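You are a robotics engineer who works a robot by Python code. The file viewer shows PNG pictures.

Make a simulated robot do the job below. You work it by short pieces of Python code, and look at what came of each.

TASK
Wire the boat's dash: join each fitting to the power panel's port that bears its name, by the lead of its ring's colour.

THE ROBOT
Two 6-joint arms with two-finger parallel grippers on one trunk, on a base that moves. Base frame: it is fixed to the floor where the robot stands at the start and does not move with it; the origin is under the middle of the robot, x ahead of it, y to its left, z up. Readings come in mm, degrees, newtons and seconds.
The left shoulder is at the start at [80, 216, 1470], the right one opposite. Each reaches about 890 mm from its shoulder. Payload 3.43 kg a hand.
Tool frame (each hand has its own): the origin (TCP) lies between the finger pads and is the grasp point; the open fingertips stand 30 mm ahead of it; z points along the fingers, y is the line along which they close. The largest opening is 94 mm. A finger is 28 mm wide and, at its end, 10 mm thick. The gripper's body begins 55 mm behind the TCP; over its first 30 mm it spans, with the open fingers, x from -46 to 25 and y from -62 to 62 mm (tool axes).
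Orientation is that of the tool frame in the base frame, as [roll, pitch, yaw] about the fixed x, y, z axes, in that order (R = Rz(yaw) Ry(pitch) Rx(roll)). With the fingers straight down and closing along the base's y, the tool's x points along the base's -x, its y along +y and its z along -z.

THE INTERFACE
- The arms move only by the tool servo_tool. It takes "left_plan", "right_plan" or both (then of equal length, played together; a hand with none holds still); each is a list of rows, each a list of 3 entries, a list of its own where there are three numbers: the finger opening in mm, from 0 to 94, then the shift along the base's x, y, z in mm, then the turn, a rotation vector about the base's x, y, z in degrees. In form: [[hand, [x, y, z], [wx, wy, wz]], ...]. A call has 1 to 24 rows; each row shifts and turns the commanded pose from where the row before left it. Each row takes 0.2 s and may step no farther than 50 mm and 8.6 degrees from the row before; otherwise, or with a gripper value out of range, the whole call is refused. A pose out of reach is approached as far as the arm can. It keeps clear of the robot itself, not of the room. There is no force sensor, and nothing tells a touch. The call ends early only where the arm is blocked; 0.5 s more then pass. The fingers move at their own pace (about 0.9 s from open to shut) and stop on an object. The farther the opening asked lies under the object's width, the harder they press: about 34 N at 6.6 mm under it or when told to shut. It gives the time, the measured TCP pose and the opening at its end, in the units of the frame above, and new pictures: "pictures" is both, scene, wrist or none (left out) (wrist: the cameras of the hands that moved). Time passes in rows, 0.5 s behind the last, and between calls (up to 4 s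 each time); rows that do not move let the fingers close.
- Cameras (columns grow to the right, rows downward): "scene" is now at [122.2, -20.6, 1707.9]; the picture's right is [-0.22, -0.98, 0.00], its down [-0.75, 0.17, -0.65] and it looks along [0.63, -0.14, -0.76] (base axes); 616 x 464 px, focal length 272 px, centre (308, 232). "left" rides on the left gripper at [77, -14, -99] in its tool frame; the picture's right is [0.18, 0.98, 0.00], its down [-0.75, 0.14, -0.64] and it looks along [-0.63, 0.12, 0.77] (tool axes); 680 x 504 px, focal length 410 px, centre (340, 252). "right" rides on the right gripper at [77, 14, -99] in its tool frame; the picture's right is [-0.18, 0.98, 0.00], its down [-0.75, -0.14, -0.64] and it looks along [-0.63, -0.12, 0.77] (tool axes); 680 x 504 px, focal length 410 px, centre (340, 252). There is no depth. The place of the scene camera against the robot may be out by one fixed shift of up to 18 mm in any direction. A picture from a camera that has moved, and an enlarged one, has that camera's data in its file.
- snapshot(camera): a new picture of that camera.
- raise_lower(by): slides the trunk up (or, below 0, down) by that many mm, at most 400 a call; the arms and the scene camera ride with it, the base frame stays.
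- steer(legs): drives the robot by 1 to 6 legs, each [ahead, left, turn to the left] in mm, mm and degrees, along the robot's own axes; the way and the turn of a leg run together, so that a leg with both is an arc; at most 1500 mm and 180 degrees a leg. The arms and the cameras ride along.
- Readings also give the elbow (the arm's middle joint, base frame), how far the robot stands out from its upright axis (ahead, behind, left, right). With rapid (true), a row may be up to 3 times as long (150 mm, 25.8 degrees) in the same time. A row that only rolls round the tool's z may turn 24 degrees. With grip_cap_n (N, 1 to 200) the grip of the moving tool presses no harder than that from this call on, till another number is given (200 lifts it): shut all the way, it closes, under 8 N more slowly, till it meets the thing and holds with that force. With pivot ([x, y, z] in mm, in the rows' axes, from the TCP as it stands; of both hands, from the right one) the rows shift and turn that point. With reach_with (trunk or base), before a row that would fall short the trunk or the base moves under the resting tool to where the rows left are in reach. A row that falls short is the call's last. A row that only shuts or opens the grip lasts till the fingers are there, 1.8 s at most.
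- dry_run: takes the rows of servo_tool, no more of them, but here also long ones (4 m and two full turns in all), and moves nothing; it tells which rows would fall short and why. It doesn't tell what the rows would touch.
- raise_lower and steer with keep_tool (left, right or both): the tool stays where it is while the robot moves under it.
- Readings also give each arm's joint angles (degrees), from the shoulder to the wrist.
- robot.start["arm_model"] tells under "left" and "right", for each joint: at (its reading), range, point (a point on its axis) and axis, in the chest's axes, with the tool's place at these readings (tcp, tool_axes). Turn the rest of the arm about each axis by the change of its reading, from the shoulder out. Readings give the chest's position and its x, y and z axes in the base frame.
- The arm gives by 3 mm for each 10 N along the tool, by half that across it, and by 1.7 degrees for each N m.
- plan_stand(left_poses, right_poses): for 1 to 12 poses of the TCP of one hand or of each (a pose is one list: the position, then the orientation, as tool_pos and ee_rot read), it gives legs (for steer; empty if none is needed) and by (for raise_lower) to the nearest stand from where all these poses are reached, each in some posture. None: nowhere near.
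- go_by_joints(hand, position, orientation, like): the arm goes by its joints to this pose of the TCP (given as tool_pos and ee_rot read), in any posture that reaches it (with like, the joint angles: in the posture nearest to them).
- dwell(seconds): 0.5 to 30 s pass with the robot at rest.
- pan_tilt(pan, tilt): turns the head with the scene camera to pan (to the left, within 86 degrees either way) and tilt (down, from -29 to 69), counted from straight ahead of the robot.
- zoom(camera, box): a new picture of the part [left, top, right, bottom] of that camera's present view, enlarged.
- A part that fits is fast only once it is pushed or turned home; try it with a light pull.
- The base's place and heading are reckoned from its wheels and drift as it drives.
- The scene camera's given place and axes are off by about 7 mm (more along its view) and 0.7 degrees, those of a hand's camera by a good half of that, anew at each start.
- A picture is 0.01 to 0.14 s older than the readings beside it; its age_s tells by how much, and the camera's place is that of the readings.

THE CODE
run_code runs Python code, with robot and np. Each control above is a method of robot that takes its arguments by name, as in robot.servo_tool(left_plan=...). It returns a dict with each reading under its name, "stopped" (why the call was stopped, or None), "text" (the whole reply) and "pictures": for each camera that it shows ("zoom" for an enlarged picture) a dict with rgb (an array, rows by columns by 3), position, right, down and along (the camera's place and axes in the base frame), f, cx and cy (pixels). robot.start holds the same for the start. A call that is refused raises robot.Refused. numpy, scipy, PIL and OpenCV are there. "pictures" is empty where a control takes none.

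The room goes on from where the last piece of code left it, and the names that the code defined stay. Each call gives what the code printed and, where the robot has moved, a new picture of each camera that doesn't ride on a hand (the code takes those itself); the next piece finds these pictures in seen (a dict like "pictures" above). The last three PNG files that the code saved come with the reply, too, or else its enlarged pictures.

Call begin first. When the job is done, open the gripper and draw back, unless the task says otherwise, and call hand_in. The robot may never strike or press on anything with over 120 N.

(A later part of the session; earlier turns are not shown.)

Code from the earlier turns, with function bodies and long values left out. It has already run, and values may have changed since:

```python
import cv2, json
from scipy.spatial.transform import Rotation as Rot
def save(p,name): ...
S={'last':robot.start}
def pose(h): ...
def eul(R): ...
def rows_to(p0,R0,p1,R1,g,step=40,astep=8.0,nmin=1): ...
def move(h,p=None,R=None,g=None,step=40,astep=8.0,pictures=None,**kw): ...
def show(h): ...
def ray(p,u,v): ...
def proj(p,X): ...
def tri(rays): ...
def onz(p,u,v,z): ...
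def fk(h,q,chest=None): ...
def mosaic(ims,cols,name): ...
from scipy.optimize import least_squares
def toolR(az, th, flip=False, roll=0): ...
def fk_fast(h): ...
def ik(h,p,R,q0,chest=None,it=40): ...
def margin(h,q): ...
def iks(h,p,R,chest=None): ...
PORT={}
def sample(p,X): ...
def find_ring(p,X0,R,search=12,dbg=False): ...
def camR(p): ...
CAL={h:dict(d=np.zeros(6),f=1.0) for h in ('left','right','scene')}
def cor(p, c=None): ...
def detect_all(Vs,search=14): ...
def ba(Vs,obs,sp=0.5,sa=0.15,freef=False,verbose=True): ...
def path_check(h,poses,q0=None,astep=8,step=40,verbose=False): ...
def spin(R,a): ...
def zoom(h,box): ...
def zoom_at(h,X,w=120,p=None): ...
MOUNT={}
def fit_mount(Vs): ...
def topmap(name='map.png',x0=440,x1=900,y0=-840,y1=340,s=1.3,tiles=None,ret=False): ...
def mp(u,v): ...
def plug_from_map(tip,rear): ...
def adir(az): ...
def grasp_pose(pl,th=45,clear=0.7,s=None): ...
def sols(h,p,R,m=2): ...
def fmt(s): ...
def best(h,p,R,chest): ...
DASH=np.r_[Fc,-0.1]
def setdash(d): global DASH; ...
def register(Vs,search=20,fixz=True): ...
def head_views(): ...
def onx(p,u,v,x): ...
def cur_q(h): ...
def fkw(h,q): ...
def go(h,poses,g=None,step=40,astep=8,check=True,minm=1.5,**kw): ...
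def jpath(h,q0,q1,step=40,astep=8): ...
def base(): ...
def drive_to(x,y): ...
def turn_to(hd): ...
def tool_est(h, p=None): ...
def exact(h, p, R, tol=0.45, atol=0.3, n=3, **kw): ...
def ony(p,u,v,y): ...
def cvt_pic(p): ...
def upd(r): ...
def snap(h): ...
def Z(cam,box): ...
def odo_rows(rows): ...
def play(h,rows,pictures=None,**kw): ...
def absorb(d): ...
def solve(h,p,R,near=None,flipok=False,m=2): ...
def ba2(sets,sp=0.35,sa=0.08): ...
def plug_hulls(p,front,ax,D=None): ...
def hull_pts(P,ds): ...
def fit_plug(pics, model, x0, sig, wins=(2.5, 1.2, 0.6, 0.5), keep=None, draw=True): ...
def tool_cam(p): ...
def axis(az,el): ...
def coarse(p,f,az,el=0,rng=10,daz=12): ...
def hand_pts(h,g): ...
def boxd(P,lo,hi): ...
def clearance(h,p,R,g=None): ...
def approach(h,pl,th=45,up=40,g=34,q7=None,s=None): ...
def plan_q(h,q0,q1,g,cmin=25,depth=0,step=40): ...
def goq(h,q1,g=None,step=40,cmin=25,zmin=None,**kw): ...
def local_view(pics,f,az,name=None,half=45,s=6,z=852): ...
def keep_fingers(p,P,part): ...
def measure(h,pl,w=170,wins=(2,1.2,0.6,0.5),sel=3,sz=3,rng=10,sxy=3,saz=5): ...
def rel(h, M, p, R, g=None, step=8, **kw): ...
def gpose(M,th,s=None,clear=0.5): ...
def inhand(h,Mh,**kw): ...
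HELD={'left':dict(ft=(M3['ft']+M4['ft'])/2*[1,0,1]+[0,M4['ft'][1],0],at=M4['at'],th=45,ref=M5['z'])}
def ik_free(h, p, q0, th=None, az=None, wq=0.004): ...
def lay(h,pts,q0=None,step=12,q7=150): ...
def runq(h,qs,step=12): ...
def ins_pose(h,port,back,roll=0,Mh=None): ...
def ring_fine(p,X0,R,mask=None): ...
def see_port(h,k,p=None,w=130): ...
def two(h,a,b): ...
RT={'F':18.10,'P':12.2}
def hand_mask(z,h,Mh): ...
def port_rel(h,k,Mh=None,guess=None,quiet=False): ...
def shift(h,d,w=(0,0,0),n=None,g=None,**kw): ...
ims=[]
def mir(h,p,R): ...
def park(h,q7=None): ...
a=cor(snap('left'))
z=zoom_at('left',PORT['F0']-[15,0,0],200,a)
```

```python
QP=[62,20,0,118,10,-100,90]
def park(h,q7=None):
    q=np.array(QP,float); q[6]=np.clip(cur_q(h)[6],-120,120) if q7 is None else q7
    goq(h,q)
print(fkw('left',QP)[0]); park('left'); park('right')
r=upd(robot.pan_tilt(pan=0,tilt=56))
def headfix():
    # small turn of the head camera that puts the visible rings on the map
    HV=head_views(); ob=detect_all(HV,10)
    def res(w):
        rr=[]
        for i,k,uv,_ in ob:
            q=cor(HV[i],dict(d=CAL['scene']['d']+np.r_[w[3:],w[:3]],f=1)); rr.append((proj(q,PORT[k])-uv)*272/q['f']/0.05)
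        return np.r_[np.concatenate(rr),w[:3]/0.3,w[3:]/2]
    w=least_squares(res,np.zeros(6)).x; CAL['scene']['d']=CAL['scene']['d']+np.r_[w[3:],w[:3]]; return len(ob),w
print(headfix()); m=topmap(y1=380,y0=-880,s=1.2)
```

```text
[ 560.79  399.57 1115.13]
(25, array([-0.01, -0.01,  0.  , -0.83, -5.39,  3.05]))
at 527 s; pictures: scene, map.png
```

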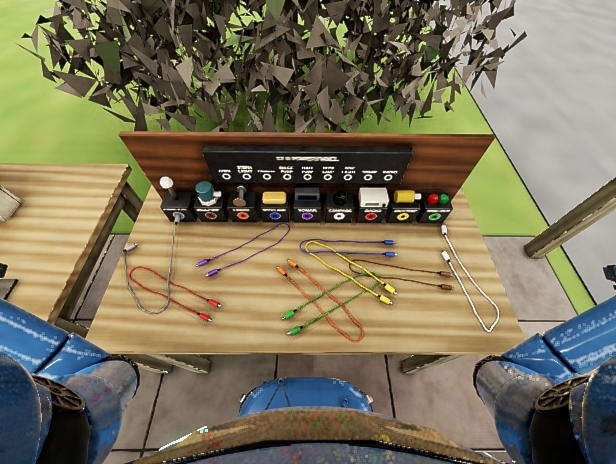

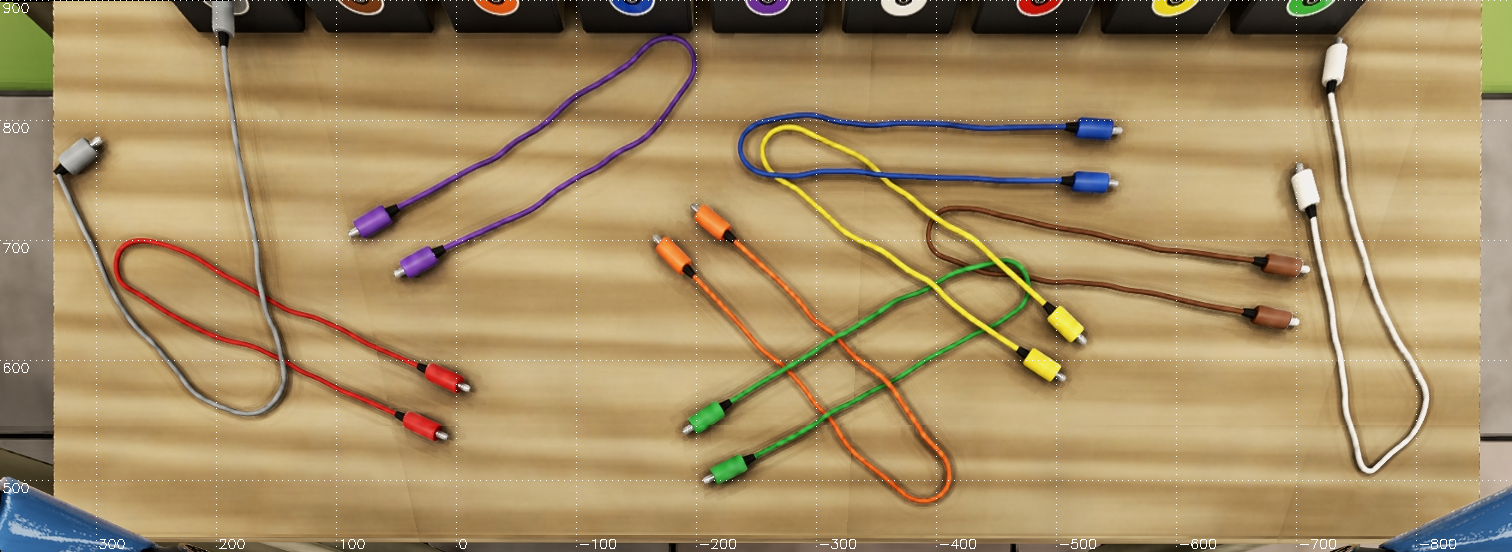

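```python
def settle(): return upd(robot.dwell(seconds=0.5))
def hover(h,pl,th=45,q7=None,g=34,s=None):
    M=approach(h,pl,th=th,g=g,q7=q7,s=s); lv=local_view([M['pic'],M['z']],M['front'],M['az'],s=5.6)
    S['M']=M; return M,[M['pic']['rgb'],M['im'],lv]
def grasp(h,M,g=20,lift=40,clear=0.0):
    th,s=M['th'],M['s']
    p,R=gpose(M,th,s,clear); rel(h,M,p+[0,0,15],R,g=g); M2=measure(h,M,rng=3)
    assert M2['inl']>0.7 and abs(M2['front'][2]-M['front'][2])<5,'poor fit'
    M2['front'][2]=M2['front'][2]; p,R=gpose(M2,th,s,clear); rel(h,M2,p,R,step=6); M3=measure(h,M2,rng=2)
    play(h,[[0,[0,0,0],[0,0,0]]]); M4=measure(h,M3,rng=0,wins=(1.5,0.8,0.5),sxy=1.5,sz=1,saz=2,sel=1); gap=S['last'][h+'_finger_gap']
    shift(h,[0,0,lift],n=4)
    ft=(M3['ft']+M4['ft'])/2; ft[1]=M4['ft'][1]; at=(M3['at']+M4['at'])/2; at[1]=M4['at'][1]*0.5; at/=np.linalg.norm(at)
    HELD[h]=dict(ft=ft,at=at,th=th); im=check_held(h); print('gap',gap,S['last'][h+'_finger_gap'],'held',ft,'fwd/up',(toolR(0,th,True)@ft)[[0,2]])
    return [M3['im'],M4['im'],im]
def check_held(h,fit=True):
    Mh=HELD[h]; p=cor(snap(h)); tp,tR=tool_cam(p); z=zoom_at(h,tp+tR@(Mh['ft']-Mh['at']*11),170,p); tp,tR=tool_cam(z); im=z['rgb'].astype(np.uint8).copy()
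    for a in plug_hulls(z,tp+tR@Mh['ft'],tR@Mh['at'])[:2]: cv2.polylines(im,[np.round((cv2.convexHull(a.astype(np.float32))-0.5)*8).astype(np.int32)],True,(0,255,255),1,cv2.LINE_AA,3)
    return im
def insert(h,k,roll=0):
    ims=[]; settle(); o=port_rel(h,k); assert o['v'] is not None
    for tgt in (20,12.5,12.5,12.5):
        if tgt==12.5 and np.linalg.norm(o['v']-[12.5,0,-0.3])<0.55: break
        assert np.abs(o['v'][1:]).max()<9
        w=np.degrees(np.cross(o['a'],adir(DASH[3]))); w=w*(np.linalg.norm(w)>0.7 and tgt==20)
        d=o['v']-[tgt,0,-0.3]-np.cross(np.radians(w),o['tR']@HELD[h]['ft'])
        shift(h,d,w); settle(); o=port_rel(h,k); assert o['v'] is not None
    ims.append(o['z']['rgb']); assert np.abs(o['v'][1:]-[0,-0.3]).max()<0.9,'not centred'
    home=o['v'][0]; tot=home-2; shift(h,[tot,0,0],n=4); o=port_rel(h,k)
    if o['v'] is None or o['v'][0]>7.0:
        ims.append(o['z']['rgb']); S['ins']=(home,tot); print('NOT IN'); return False,ims
    shift(h,[8,0,0],n=4); tot+=8; o=port_rel(h,k); ims.append(o['z']['rgb'])
    if o['v'] is not None and o['v'][0]>0.9:
        shift(h,[2,0,0],n=2); tot+=2; o=port_rel(h,k)
    x1=None if o['v'] is None else o['v'][0]
    shift(h,[home-tot-2.3,0,0],n=4); o=port_rel(h,k); ims.append(o['z']['rgb']); x2=None if o['v'] is None else o['v'][0]
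    shift(h,[2.3,0,0]); print('pushed gap',x1,'pulled gap',x2)
    return (x1 is not None and x2 is not None and x2<1.2 and x2-x1<0.7),ims
def release(h,k,g=26,roll=0):
    shift(h,[0,0,0],g=g); Rr=Rot.from_euler('x',roll,degrees=True).as_matrix()
    shift(h,Rr@[-16,0,26]); a=cor(snap(h)); z=zoom_at(h,PORT[k]-[15,0,0],200,a); shift(h,[-40,0,60],n=3); return z['rgb']
M,ims=hover('left',plug_from_map((349,235),(398,209)),th=42,q7=-50); mosaic(ims,3,'m1.png')
```

```text
Traceback (most recent call last):
  File "code79", line 42, in <module>
    M,ims=hover('left',plug_from_map((349,235),(398,209)),th=42,q7=-50); mosaic(ims,3,'m1.png')
          ~~~~~^^^^^^^^^^^^^^^^^^^^^^^^^^^^^^^^^^^^^^^^^^^^^^^^^^^^^^^^
  File "code79", line 4, in hover
    M=approach(h,pl,th=th,g=g,q7=q7,s=s); lv=local_view([M['pic'],M['z']],M['front'],M['az'],s=5.6)
  File "code63", line 31, in approach
    q,ok=ik(h,p+[0,0,up],R,qg); assert ok and margin(h,q)>1,(q,margin(h,q))
                                       ^^^^^^^^^^^^^^^^^^^^
AssertionError: (array([  -2.71,   24.53,    0.  ,   71.66,  -39.36, -114.75,  -70.46]), np.float64(0.25274206143483013))
at 527 s; pictures: none, as the robot has not moved
```

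```python
def chest(): return np.array(S['last']['chest position'])
def marg_at(h,poses,c,near):
    q=None; m=999
    for p,R in poses:
        if q is None:
            s=[x for x in iks(h,p,R,c) if abs(x[4])<110 and margin(h,x)>-30]
            if not s: return -99,None
            q=min(s,key=lambda x:abs(x[6]-near)); q0=q
        else:
            q,ok=ik(h,p,R,q,c)
            if not ok: return -99,None
        m=min(m,margin(h,q),(q[3]-15)*0.7)
    return m,q0
def set_trunk(z):
    d=z-chest()[2]
    if abs(d)>8: upd(robot.raise_lower(by=float(d)))
def options(pl,th=45,hs=('left','right'),dy=0):
    p,R=grasp_pose(pl,th); out={}
    for h in hs:
        for z in (1330,1360,1390,1420,1450,1480):
            m,q=marg_at(h,[(p,R),(p+[0,0,50],R)],[chest()[0],chest()[1]+dy,z],0)
            if m>-5: out[(h,z)]=(round(m),int(q[6]))
    return out
pl=plug_from_map((349,235),(398,209)); print(pl,options(pl,45),options(pl,42))
```

```text
{'front': array([708.32,  81.34, 857.5 ]), 'az': np.float64(117.95096902789017)} {('left', 1390): (-1, -64), ('left', 1420): (3, -60), ('left', 1450): (7, -55), ('left', 1480): (6, -48)} {('left', 1390): (-1, -65), ('left', 1420): (3, -61), ('left', 1450): (8, -57), ('left', 1480): (13, -52)}
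at 527 s; pictures: none, as the robot has not moved
```

```python
set_trunk(1455)
M,ims=hover('left',pl,th=42,q7=-50); mosaic(ims,3,'m1.png')
```

```text
q [ -3.  29.   0.  46. -36. -98. -57.] m 17 dash clearance 35
plug [704.47  81.75 855.4  120.09  -2.81] n 140 inl 0.94 med 0.031 | in tool [-19.59  -3.69  71.79] th 44.5 side -2.4
at 537 s; pictures: scene
```

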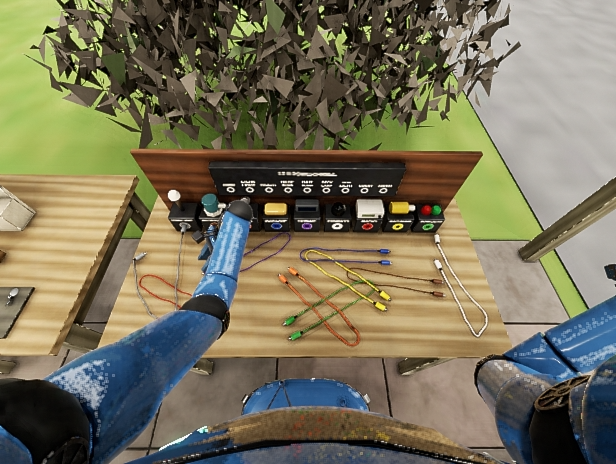

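```python
def half(i): return cv2.resize(i.astype(np.uint8),None,fx=0.66,fy=0.66,interpolation=cv2.INTER_AREA)
def out(ims,name='m1.png'): mosaic([half(i) for i in ims],3,name)
out(ims)
```

```text
at 537 s; pictures: m1.png
```

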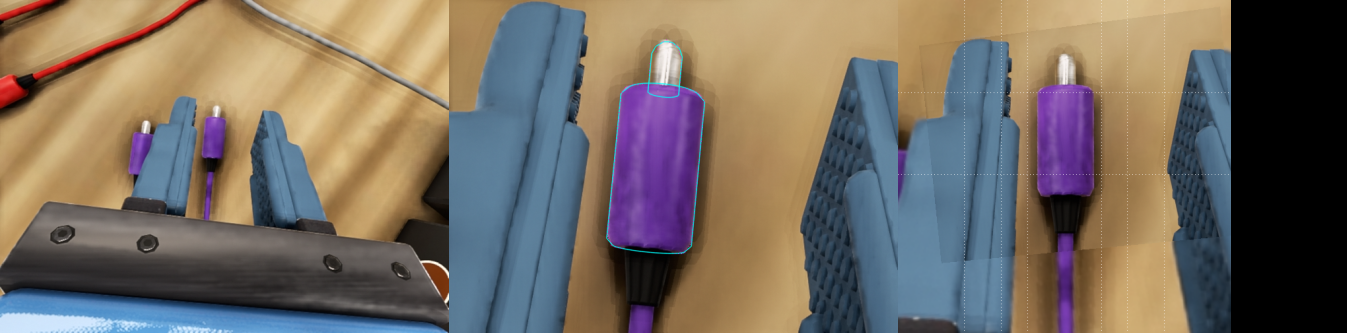

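```python
measure.__defaults__=(170,(2,1.2,0.6,0.5),0.5,3,10,3,5)
_measure=measure
def measure(h,pl,**kw):
    pl=dict(pl)
    if not kw.pop('keep_el',False): pl['el']=0
    return _measure(h,pl,**kw)
M2=measure('left',M,rng=2); M2.update(th=42,s=None)
ims=grasp('left',M2,g=22); out(ims)
```

```text
plug [704.44  81.78 855.83 120.2   -0.6 ] n 140 inl 0.97 med 0.018 | in tool [-19.26  -3.71  71.5 ] th 42.3 side -2.5
plug [705.02  81.03 857.74 120.28  -0.55] n 129 inl 0.93 med 0.028 | in tool [-0.09 -0.37 51.15] th 42.4 side -0.0
plug [702.8   79.47 857.68 120.25  -0.64] n 136 inl 0.9 med 0.022 | in tool [ 7.44 -0.26 40.48] th 42.4 side 0.1
plug [703.13  81.2  857.8  120.62  -1.16] n 85 inl 0.85 med 0.04 | in tool [ 7.98 -0.41 40.06] th 43.4 side -0.3
gap 13.5 13.4 held [ 7.71 -0.41 40.27] fwd/up [ 32.68 -24.77]
at 541 s; pictures: scene, m1.png
```

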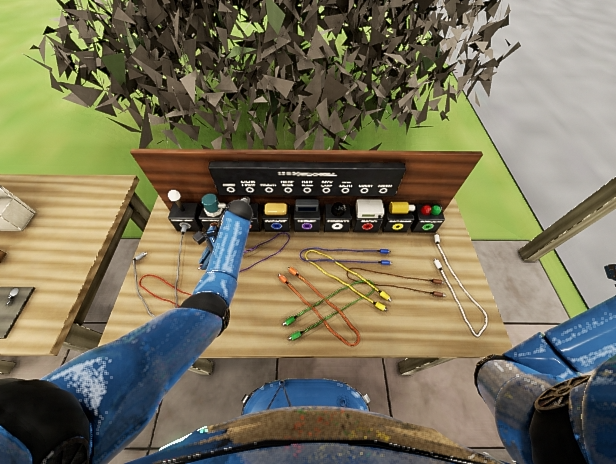

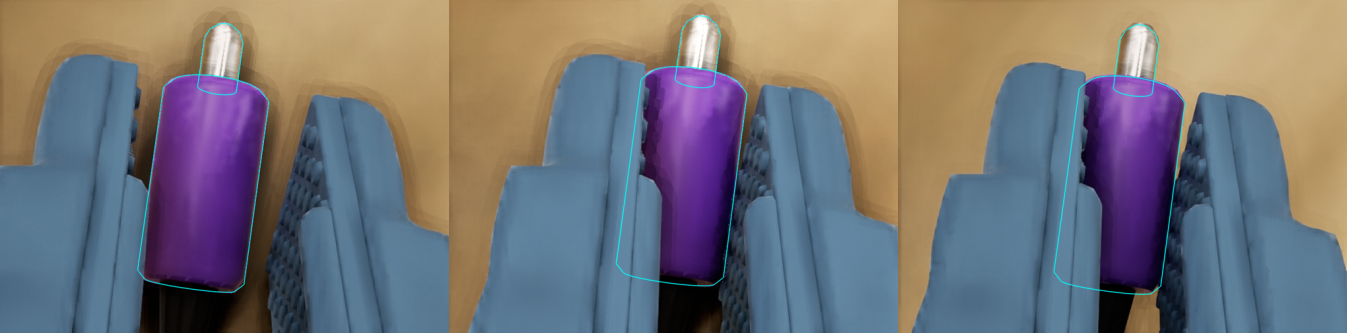

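```python
def lay(h,pts,q7=150,q=None):
    q=cur_q(h) if q is None else q; qs=[]
    for t in pts:
        p,th=t[:2]; az=t[2] if len(t)>2 else None
        q0=q.copy(); q0[6]=t[3] if len(t)>3 else q7; q0[4]*=0.6; q=ik_free(h,np.array(p,float),q0,th=th,az=az); qs.append(q)
    return qs
def pre_ins(h,k,near,back=45,roll=0):
    p,R=ins_pose(h,k,back,roll); q=solve(h,p,R,near)
    p2,_=ins_pose(h,k,-8,roll); q2,ok=ik(h,p2,R,q); print('pre',np.round(q),round(margin(h,q)),'end',np.round(q2),round(margin(h,q2))); assert ok and margin(h,q2)>2
    return q
qs=lay('left',[([700,40,1100],50,None,-80),([700,-30,1320],75,None,-120),([710,-80,1510],92),([775,-318,1510],92)],q7=-150)
runq('left',qs,step=18); r=upd(robot.dwell(seconds=3))
qs=lay('left',[([775,-318,1440],88),([680,-318,1335],78),([605,-300,1235],66),([615,-262,1125],55,-10),([700,-258,1010],46,0)],q7=-150)
qs.append(pre_ins('left','F4',qs[-1])); S['qs']=qs
```

```text
q [  1.  -6.   0. 130. -23. -79. -80.] P [ 700.   40. 1100.] tilt 50 az 31
q [ -23.   12.    0.  142.  -58.  -92. -120.] P [ 700.  -30. 1320.] tilt 75 az 39
q [ -30.   37.    0.  142.  -62.  -88. -150.] P [ 710.  -80. 1510.] tilt 92 az 32
q [ -41.   41.    0.  124.  -37.  -76. -150.] P [ 775. -318. 1510.] tilt 92 az -6
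q [ -37.   31.    0.  128.  -22.  -73. -150.] P [ 775. -318. 1440.] tilt 88 az -15
q [ -41.   13.    0.  142.  -17.  -78. -150.] P [ 680. -318. 1335.] tilt 78 az -25
q [ -59.    0.    0.  142.  -44.  -88. -150.] P [ 605. -300. 1235.] tilt 66 az -9
q [ -49.  -11.    0.  136.  -31.  -79. -150.] P [ 615. -262. 1125.] tilt 55 az -10
q [ -38.   -1.    0.  109.  -28.  -71. -150.] P [ 700. -258. 1010.] tilt 46 az 0
pre [ -30.   12.    0.   78.  -25.  -54. -142.] 30 end [ -27.   20.    0.   66.  -24.  -49. -144.] 28
at 559 s; pictures: scene
```

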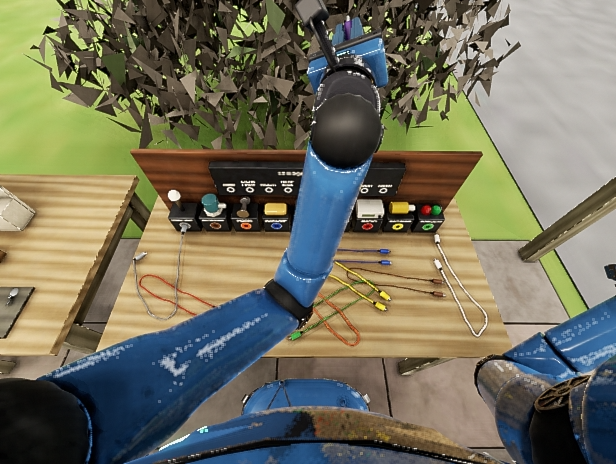

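```python
r=runq('left',S['qs']); show('left'); a=snap('left'); im=check_held('left'); o=port_rel('left','F4'); out([a['rgb'],im,o['z']['rgb']])
```

```text
left [795.63, -258.3, 919.74] [-179.9, -42.6, -0.164] gap 13.4 J [-30.0, 11.9, 0.0, 78.4, -24.4, -54.2, -142.3] t 577.1
F4 port-plug [44.23  0.26 -2.51] port dev [0.7  1.6  0.09] n 119 rms 0.039 Rz/Ry 1.004 axis az/el -0.0 -0.2
at 577 s; pictures: scene, m1.png
```

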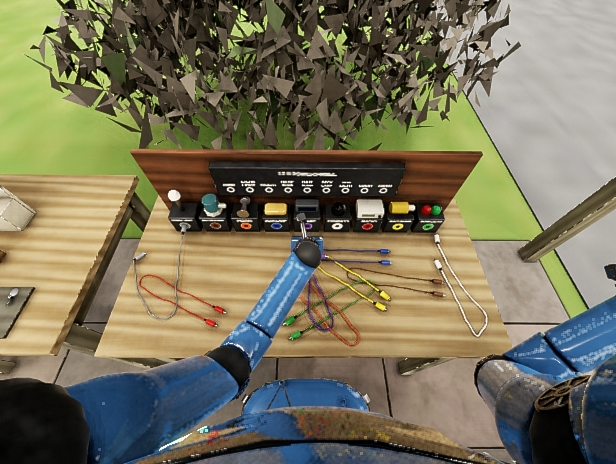

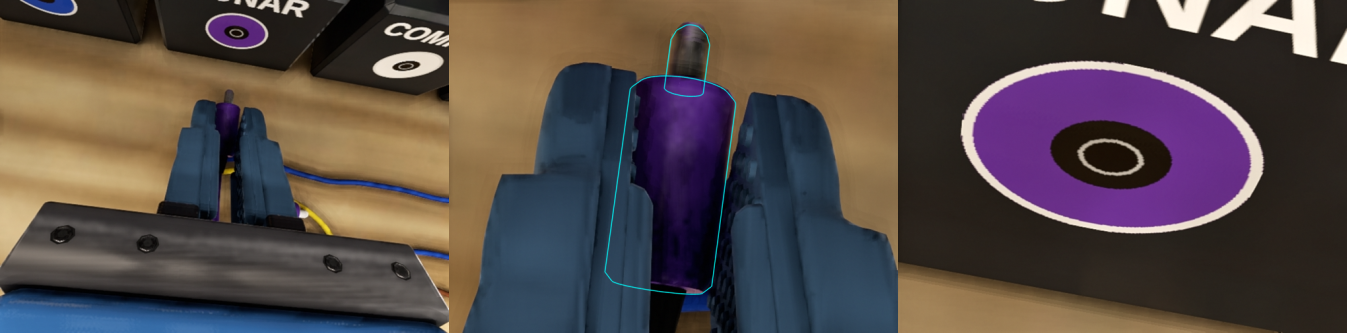

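```python
ok,ims=insert('left','F4'); print(ok)
if ok: ims.append(release('left','F4'))
out(ims)
```

```text
F4 port-plug [43.91  0.39 -2.93] port dev [ 0.44  1.75 -0.1 ] n 119 rms 0.043 Rz/Ry 1.004 axis az/el -0.1 -0.2
F4 port-plug [19.91 -0.19  0.81] port dev [ 0.21  0.76 -0.15] n 117 rms 0.039 Rz/Ry 1.001 axis az/el -0.1 -0.1
F4 port-plug [12.71 -0.03 -1.01] port dev [ 1.41  1.36 -0.07] n 109 rms 0.034 Rz/Ry 1.009 axis az/el -0.1 -0.2
F4 port-plug [12.43  0.13  0.01] port dev [0.35 0.41 0.1 ] n 109 rms 0.034 Rz/Ry 1.009 axis az/el -0.1 -0.2
F4 port-plug [ 5.21 -0.09  0.03] port dev [ 0.79  0.26 -1.03] n 72 rms 0.041 Rz/Ry 1.009 axis az/el -0.1 -0.4
no ring
no ring
pushed gap None pulled gap None
False
at 585 s; pictures: scene, m1.png
```

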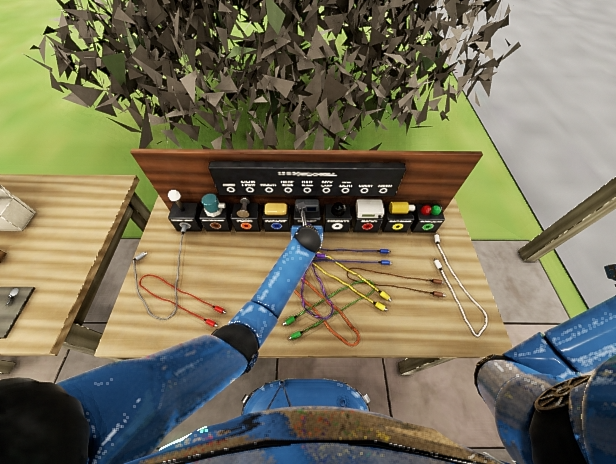

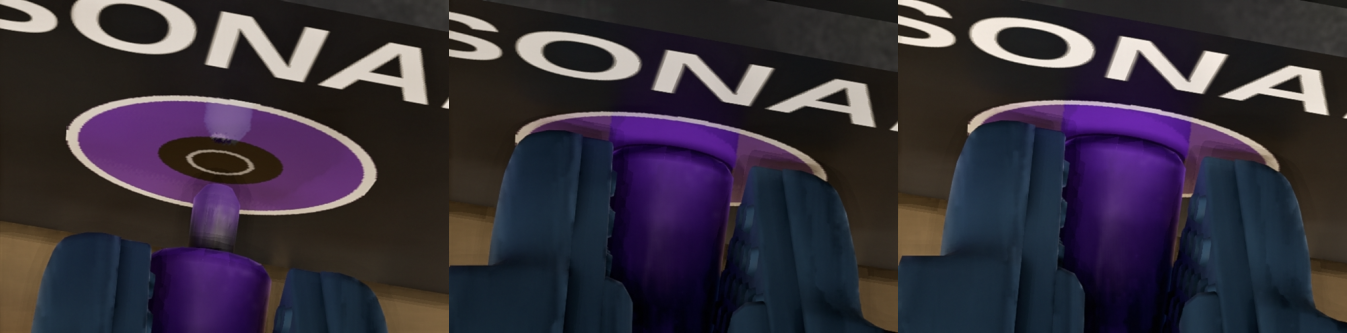

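```python
def gap_est(h,k,z=None):
    Mh=HELD[h]
    if z is None: z=zoom_at(h,PORT[k],140)
    tp,tR=tool_cam(z); f=tp+tR@Mh['ft']; mask=hand_mask(z,h,Mh); R=RT[k[0]]; A=np.linspace(0,2*np.pi,120,endpoint=False); U=np.c_[0*A,np.cos(A),np.sin(A)]; best=(-1e9,None)
    for g in np.arange(-2,11,0.1):
        c=f+[g,0,-0.5]; ok=mask(proj(z,c+U*R))&(U[:,2]>0)
        if ok.sum()<10: continue
        a=sample(z,c+U[ok]*(R-0.7)).min(-1); b=sample(z,c+U[ok]*(R+0.7)).min(-1); s=np.mean(a-b)
        if s>best[0]: best=(s,g)
    return best[1],z
def insert(h,k):
    ims=[]; settle(); o=port_rel(h,k); assert o['v'] is not None
    for tgt in (20,12.5,12.5,12.5,12.5):
        if tgt==12.5 and np.linalg.norm((o['v']-[12.5,0,-0.3])*[0.4,1,1])<0.55: break
        assert np.abs(o['v'][1:]).max()<9
        w=np.degrees(np.cross(o['a'],adir(DASH[3]))); w=w*(np.linalg.norm(w)>0.7 and tgt==20)
        d=o['v']-[tgt,0,-0.3]-np.cross(np.radians(w),o['tR']@HELD[h]['ft'])
        shift(h,d,w); settle(); o=port_rel(h,k); assert o['v'] is not None
    ims.append(o['z']['rgb']); assert np.abs(o['v'][1:]-[0,-0.3]).max()<0.9,'not centred'
    home=o['v'][0]; tot=home-2; shift(h,[tot,0,0],n=4); x0,z=gap_est(h,k); S['ins']=(home,tot)
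    if x0>7.0:
        ims.append(z['rgb']); print('NOT IN',x0); return False,ims
    shift(h,[8,0,0],n=4); tot+=8; x1,z=gap_est(h,k)
    if x1>0.9:
        shift(h,[2,0,0],n=2); tot+=2; x1,z=gap_est(h,k)
    ims.append(z['rgb'])
    shift(h,[home-tot-2.3,0,0],n=4); x2,z=gap_est(h,k); ims.append(z['rgb'])
    shift(h,[2.3,0,0]); print('gaps: entering %.1f pushed %.1f pulled %.1f'%(x0,x1,x2))
    return (x2<1.2 and x2-x1<0.7),ims
print(gap_est('left','F4')[0])
im=release('left','F4'); park('left'); out([im]); headfix(); m=topmap(y1=380,y0=-880,s=1.2)
```

```text
0.20000000000000195
at 593 s; pictures: scene, m1.png, map.png
```

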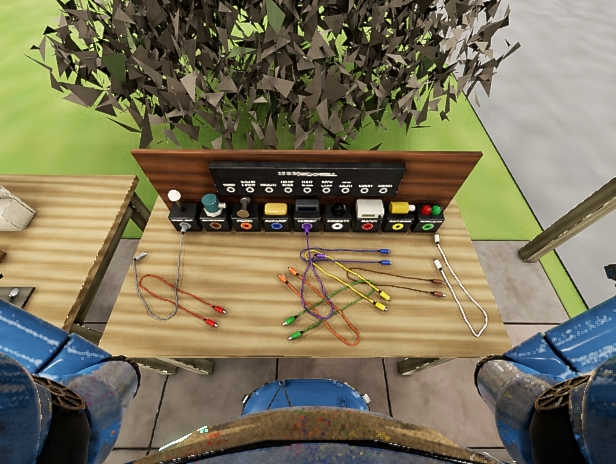

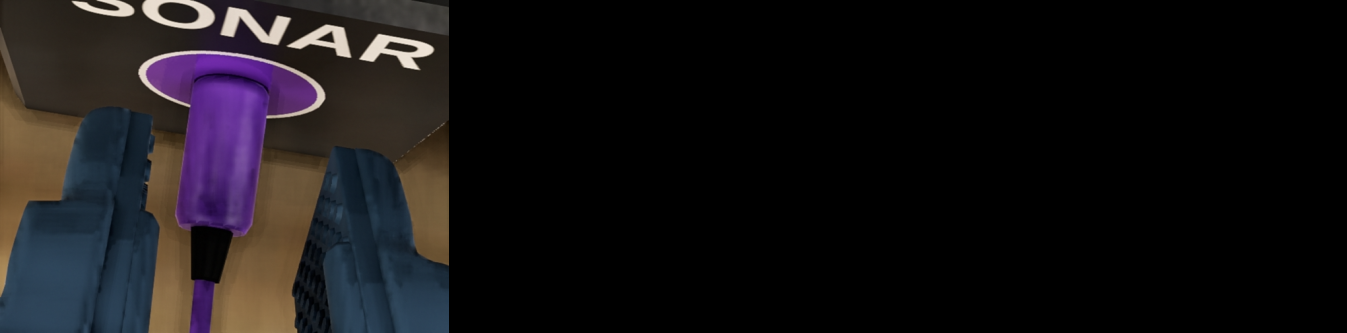

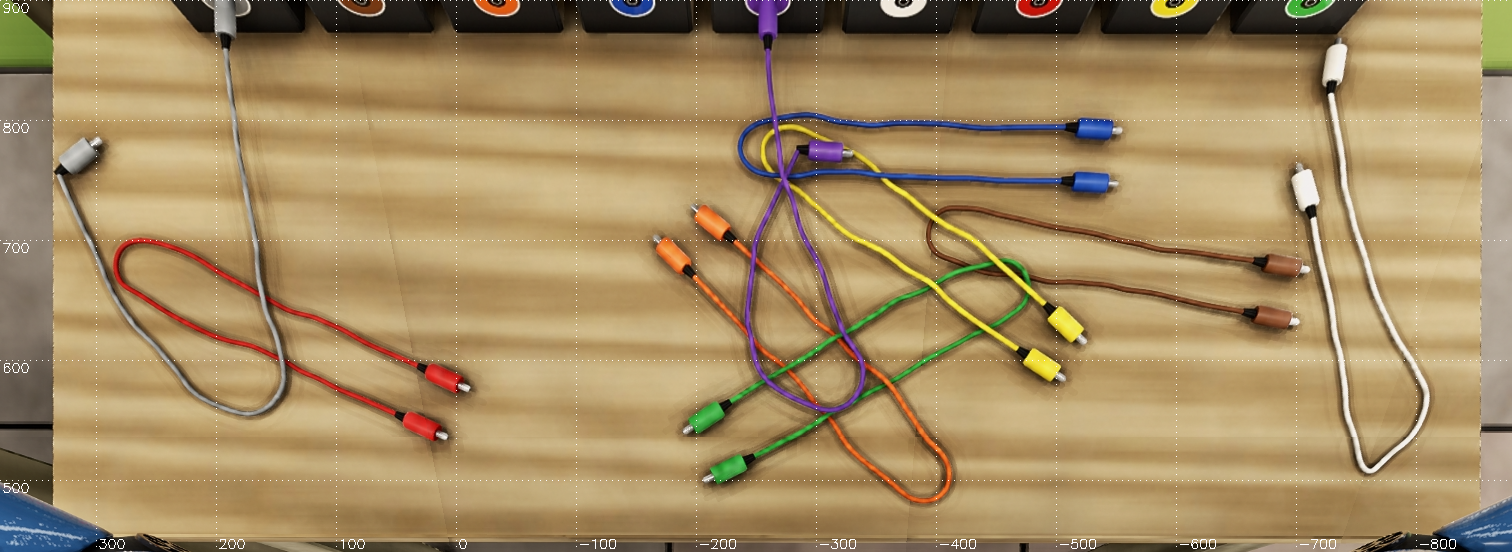

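```python
pl=plug_from_map((1119,183),(1061,180)); print(pl,options(pl,45))
set_trunk(1420)
M,ims=hover('right',pl,th=45,q7=-70); out(ims)
```

```text
{'front': array([ 748.01, -542.56,  857.5 ]), 'az': np.float64(-92.96093613416376)} {('left', 1330): (26, 112), ('left', 1360): (20, 107), ('left', 1390): (11, 100), ('right', 1330): (0, -85), ('right', 1360): (4, -81), ('right', 1390): (7, -77), ('right', 1420): (11, -73), ('right', 1450): (15, -69), ('right', 1480): (18, -63)}
q [-13.  23.   0.  60. -43. -96. -73.] m 19 dash clearance 53
plug [ 746.44 -541.91  858.98  -93.51   -0.37] n 140 inl 0.96 med 0.015 | in tool [-22.39   1.57  67.93] th 45.4 side 0.3
at 604 s; pictures: scene, m1.png
```

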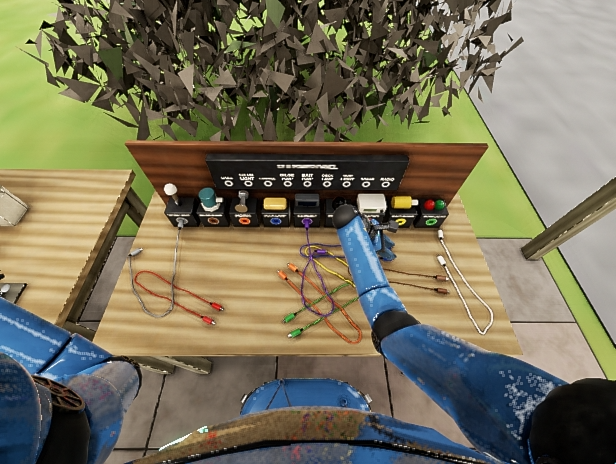

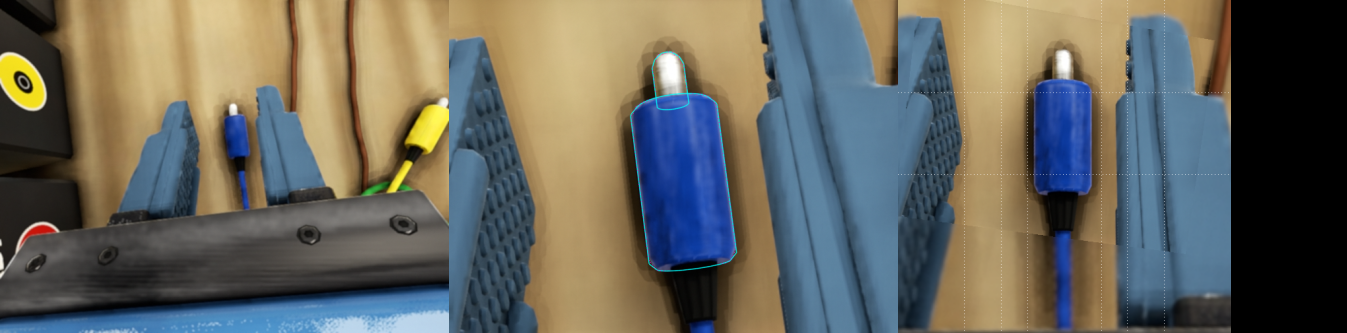

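```python
ims=grasp('right',M,g=22)
qs=lay('right',[([745,-540,1050],48,-80,-85),([745,-560,1200],62,-55,-110)],q7=-150)
runq('right',qs,step=15); z=zoom('scene',[250,210,450,360]); out(ims+[z['rgb']])
```

```text
plug [ 745.36 -540.78  857.71  -93.2    -0.36] n 110 inl 0.96 med 0.024 | in tool [-4.59  0.72 51.76] th 45.4 side -0.1
plug [ 745.48 -541.25  857.01  -93.2    -0.23] n 135 inl 0.93 med 0.021 | in tool [ 7.18  0.49 41.52] th 45.3 side -0.1
plug [ 746.33 -541.34  858.14  -93.65   -0.54] n 84 inl 0.85 med 0.032 | in tool [ 8.19  0.15 40.78] th 45.6 side 0.4
gap 13.4 13.4 held [ 7.69  0.15 41.15] fwd/up [ 34.53 -23.66]
q [ -11.   17.    0.   98.  -51. -107.  -85.] P [ 745. -540. 1050.] tilt 48 az -80
q [ -10.   14.    0.  125.  -54.  -96. -110.] P [ 745. -560. 1200.] tilt 62 az -55
at 613 s; pictures: scene, m1.png
```

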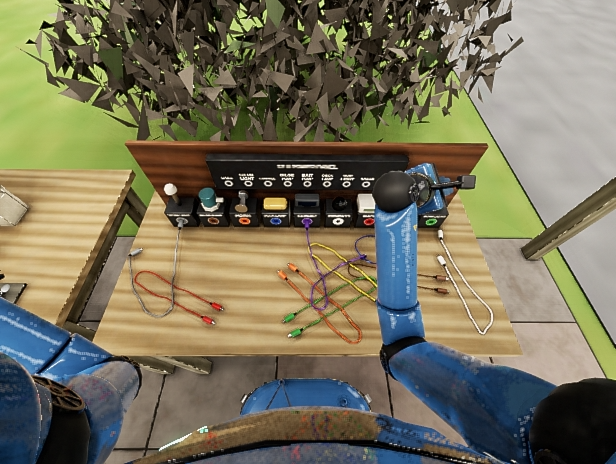

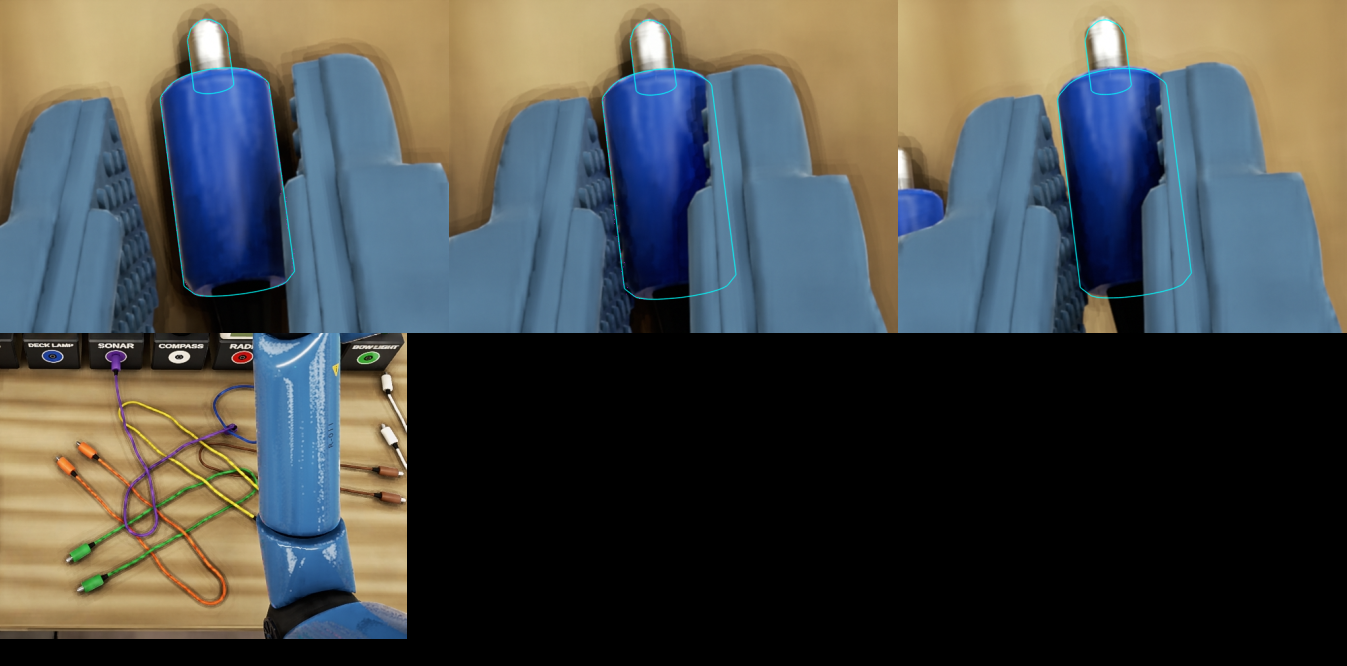

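```python
z0=zoom('scene',[330,225,400,278])
qs=lay('right',[([740,-500,1350],78,-30,-130),([740,-470,1520],92,-20,-140)],q7=-150)
runq('right',qs,step=15); upd(robot.dwell(seconds=2)); z=zoom('scene',[250,190,450,340]); mosaic([z0['rgb'],z['rgb']],2,'m1.png')
```

```text
q [ -15.   21.    0.  142.  -44.  -90. -130.] P [ 740. -500. 1350.] tilt 78 az -30
q [ -17.   46.    0.  142.  -40.  -95. -141.] P [ 741. -470. 1520.] tilt 91 az -22
at 621 s; pictures: scene, m1.png
```

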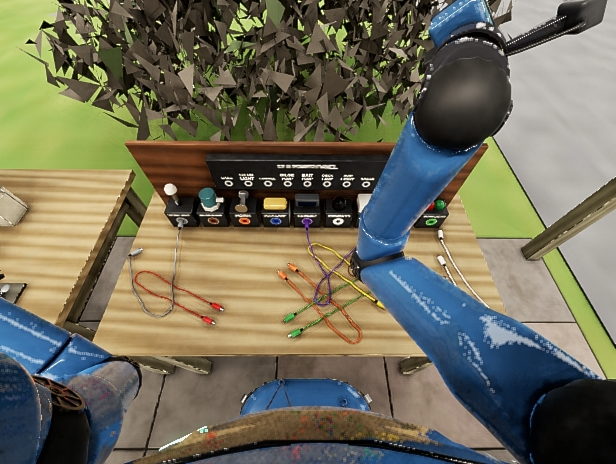

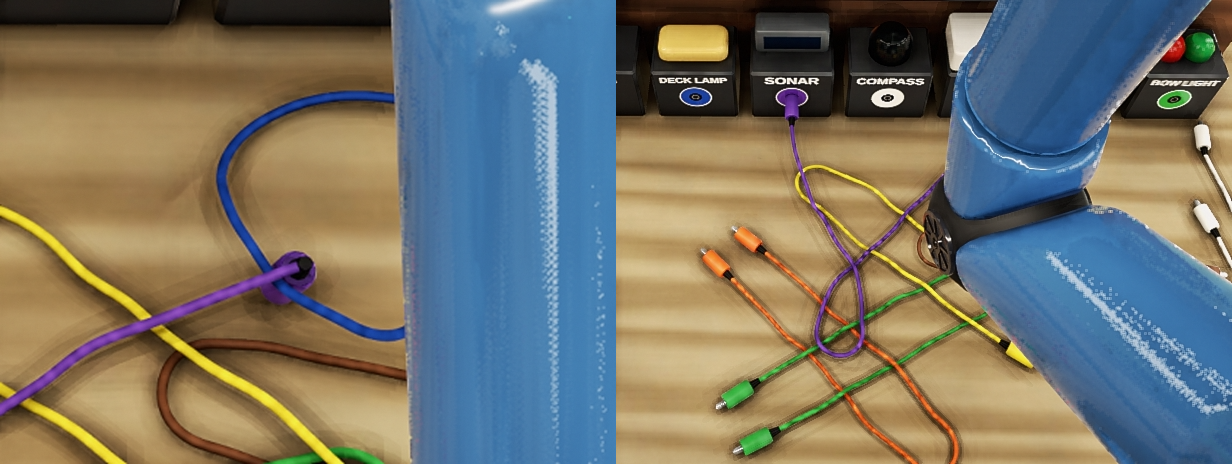

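```python
def look(h,cam_pos,target,near=None):
    # put the hand camera at cam_pos, with target in the free upper part of its picture
    T,Rm=MOUNT[h]; d=np.array(target,float)-cam_pos; d/=np.linalg.norm(d); dt=Rm@np.array([0,-0.3,1.]); dt/=np.linalg.norm(dt); best=None
    R0=Rot.align_vectors([d],[dt])[0].as_matrix(); near=cur_q(h) if near is None else np.array(near)
    for a in range(0,360,20):
        R=Rot.from_rotvec(d*a,degrees=True).as_matrix()@R0; p=np.array(cam_pos,float)-R@T
        if clearance(h,p,R,94)<40: continue
        for q in iks(h,p,R):
            if margin(h,q)>5 and abs(q[4])<110:
                c=np.abs(q-near).sum()-2*min(margin(h,q),25)
                if best is None or c<best[0]: best=(c,q)
    goq(h,best[1],g=94); return cor(snap(h))
a=look('left',[620,-20,1120],[740,-470,1000]); mosaic([a['rgb']],1,'m1.png')
```

```text
at 625 s; pictures: scene, m1.png
```

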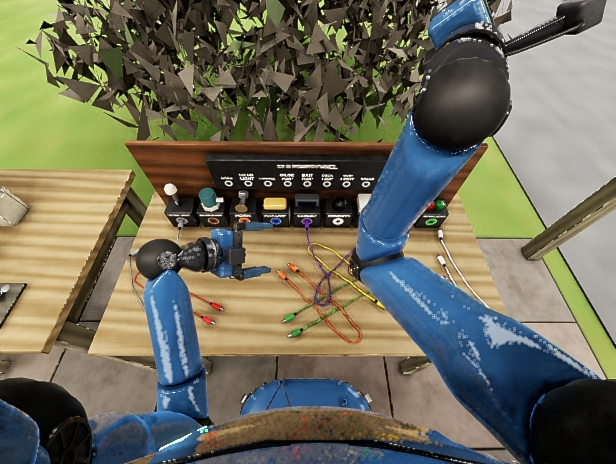

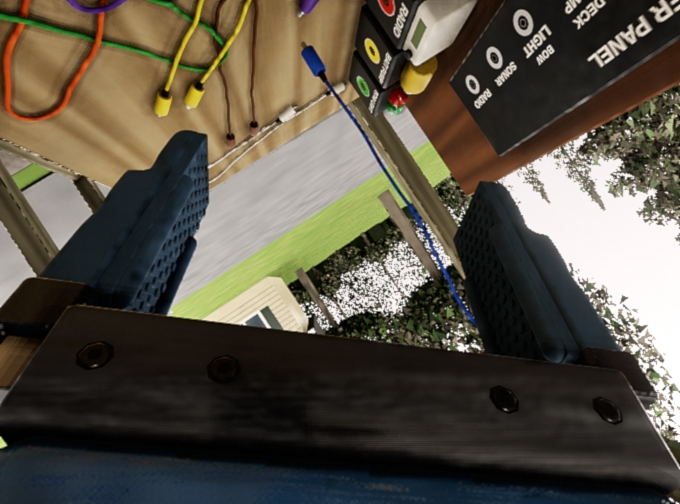

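```python
park('left')
qs=lay('right',[([770,-280,1520],92),([810,-85,1515],92)],q7=-145)
runq('right',qs,step=15); upd(robot.dwell(seconds=3))
qs=lay('right',[([805,-85,1485],90),([690,-85,1365],80),([600,-90,1265],68),([580,-125,1190],60),([630,-145,1110],53,15),([710,-150,1010],47,0)],q7=-140)
qs.append(pre_ins('right','F3',qs[-1])); runq('right',qs)
a=snap('right'); im=check_held('right'); o=port_rel('right','F3'); out([a['rgb'],im,o['z']['rgb']])
```

```text
q [ -31.   46.    0.  133.  -24.  -87. -145.] P [ 770. -280. 1520.] tilt 92 az 8
q [ -41.   51.    0.  108.  -14.  -68. -145.] P [ 810.  -85. 1515.] tilt 92 az 28
q [ -39.   47.    0.  110.   -8.  -68. -140.] P [ 805.  -85. 1485.] tilt 90 az 32
q [ -46.   28.    0.  129.   -5.  -77. -140.] P [ 690.  -85. 1365.] tilt 80 az 41
q [ -52.   14.    0.  137.   -3.  -83. -140.] P [ 600.  -90. 1265.] tilt 68 az 49
q [ -51.    3.    0.  139.   -2.  -82. -140.] P [ 580. -125. 1190.] tilt 60 az 49
q [ -57.    5.    0.  123.  -33.  -85. -140.] P [ 630. -145. 1110.] tilt 53 az 15
q [ -50.   13.    0.   97.  -35.  -78. -140.] P [ 710. -150. 1010.] tilt 47 az 0
pre [ -42.   22.    0.   67.  -34.  -57. -128.] 44 end [ -38.   30.    0.   54.  -34.  -51. -128.] 44
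F3 port-plug [43.55 -0.31 -2.24] port dev [-0.21  0.13  0.68] n 105 rms 0.035 Rz/Ry 1.001 axis az/el 0.5 0.1
at 657 s; pictures: scene, m1.png
```

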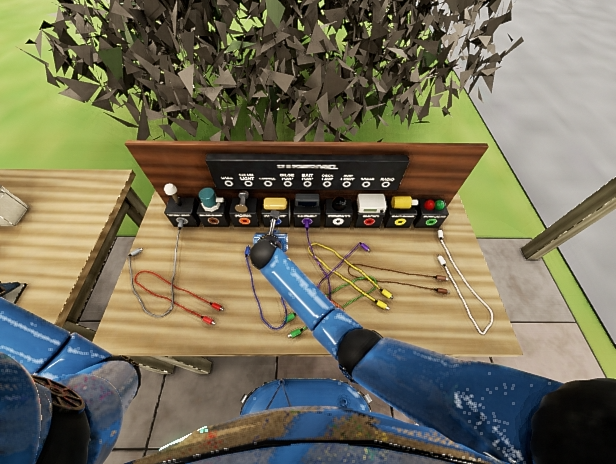

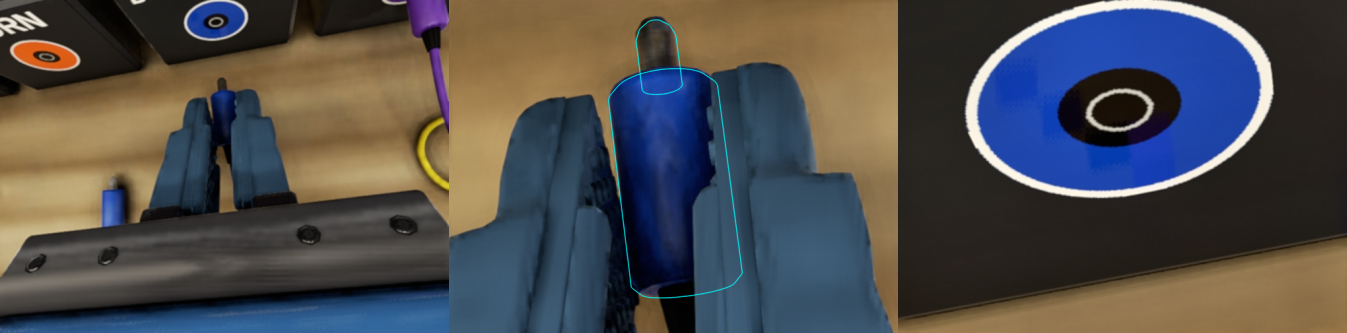

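```python
def finish(h,k,roll=0,mapit=True):
    ok,ims=insert(h,k); print('seated',ok)
    if ok:
        ims.append(release(h,k,roll=roll)); park(h)
    out(ims)
    if ok and mapit: headfix(); topmap(y1=380,y0=-880,s=1.2)
    return ok
finish('right','F3')
```

```text
F3 port-plug [43.72 -0.32 -2.47] port dev [-0.25  0.22  0.52] n 106 rms 0.035 Rz/Ry 1.002 axis az/el 0.5 0.1
F3 port-plug [20.67 -0.66  0.27] port dev [-1.87  0.21 -1.08] n 119 rms 0.037 Rz/Ry 1.007 axis az/el 0.5 0.0
F3 port-plug [13.09  1.12 -0.1 ] port dev [-0.41  0.15 -0.2 ] n 108 rms 0.033 Rz/Ry 1.006 axis az/el 0.4 0.1
F3 port-plug [11.97 -0.98  0.22] port dev [-0.3   1.09 -1.56] n 106 rms 0.03 Rz/Ry 1.007 axis az/el 0.5 0.0
F3 port-plug [12.25  0.29 -0.82] port dev [-0.36  0.61 -1.38] n 107 rms 0.032 Rz/Ry 1.004 axis az/el 0.5 0.1
F3 port-plug [13.06  0.1  -0.41] port dev [-1.26  0.9  -0.8 ] n 107 rms 0.032 Rz/Ry 1.005 axis az/el 0.4 0.1
gaps: entering 6.3 pushed 0.4 pulled 0.2
seated True
at 678 s; pictures: scene, m1.png, map.png
```

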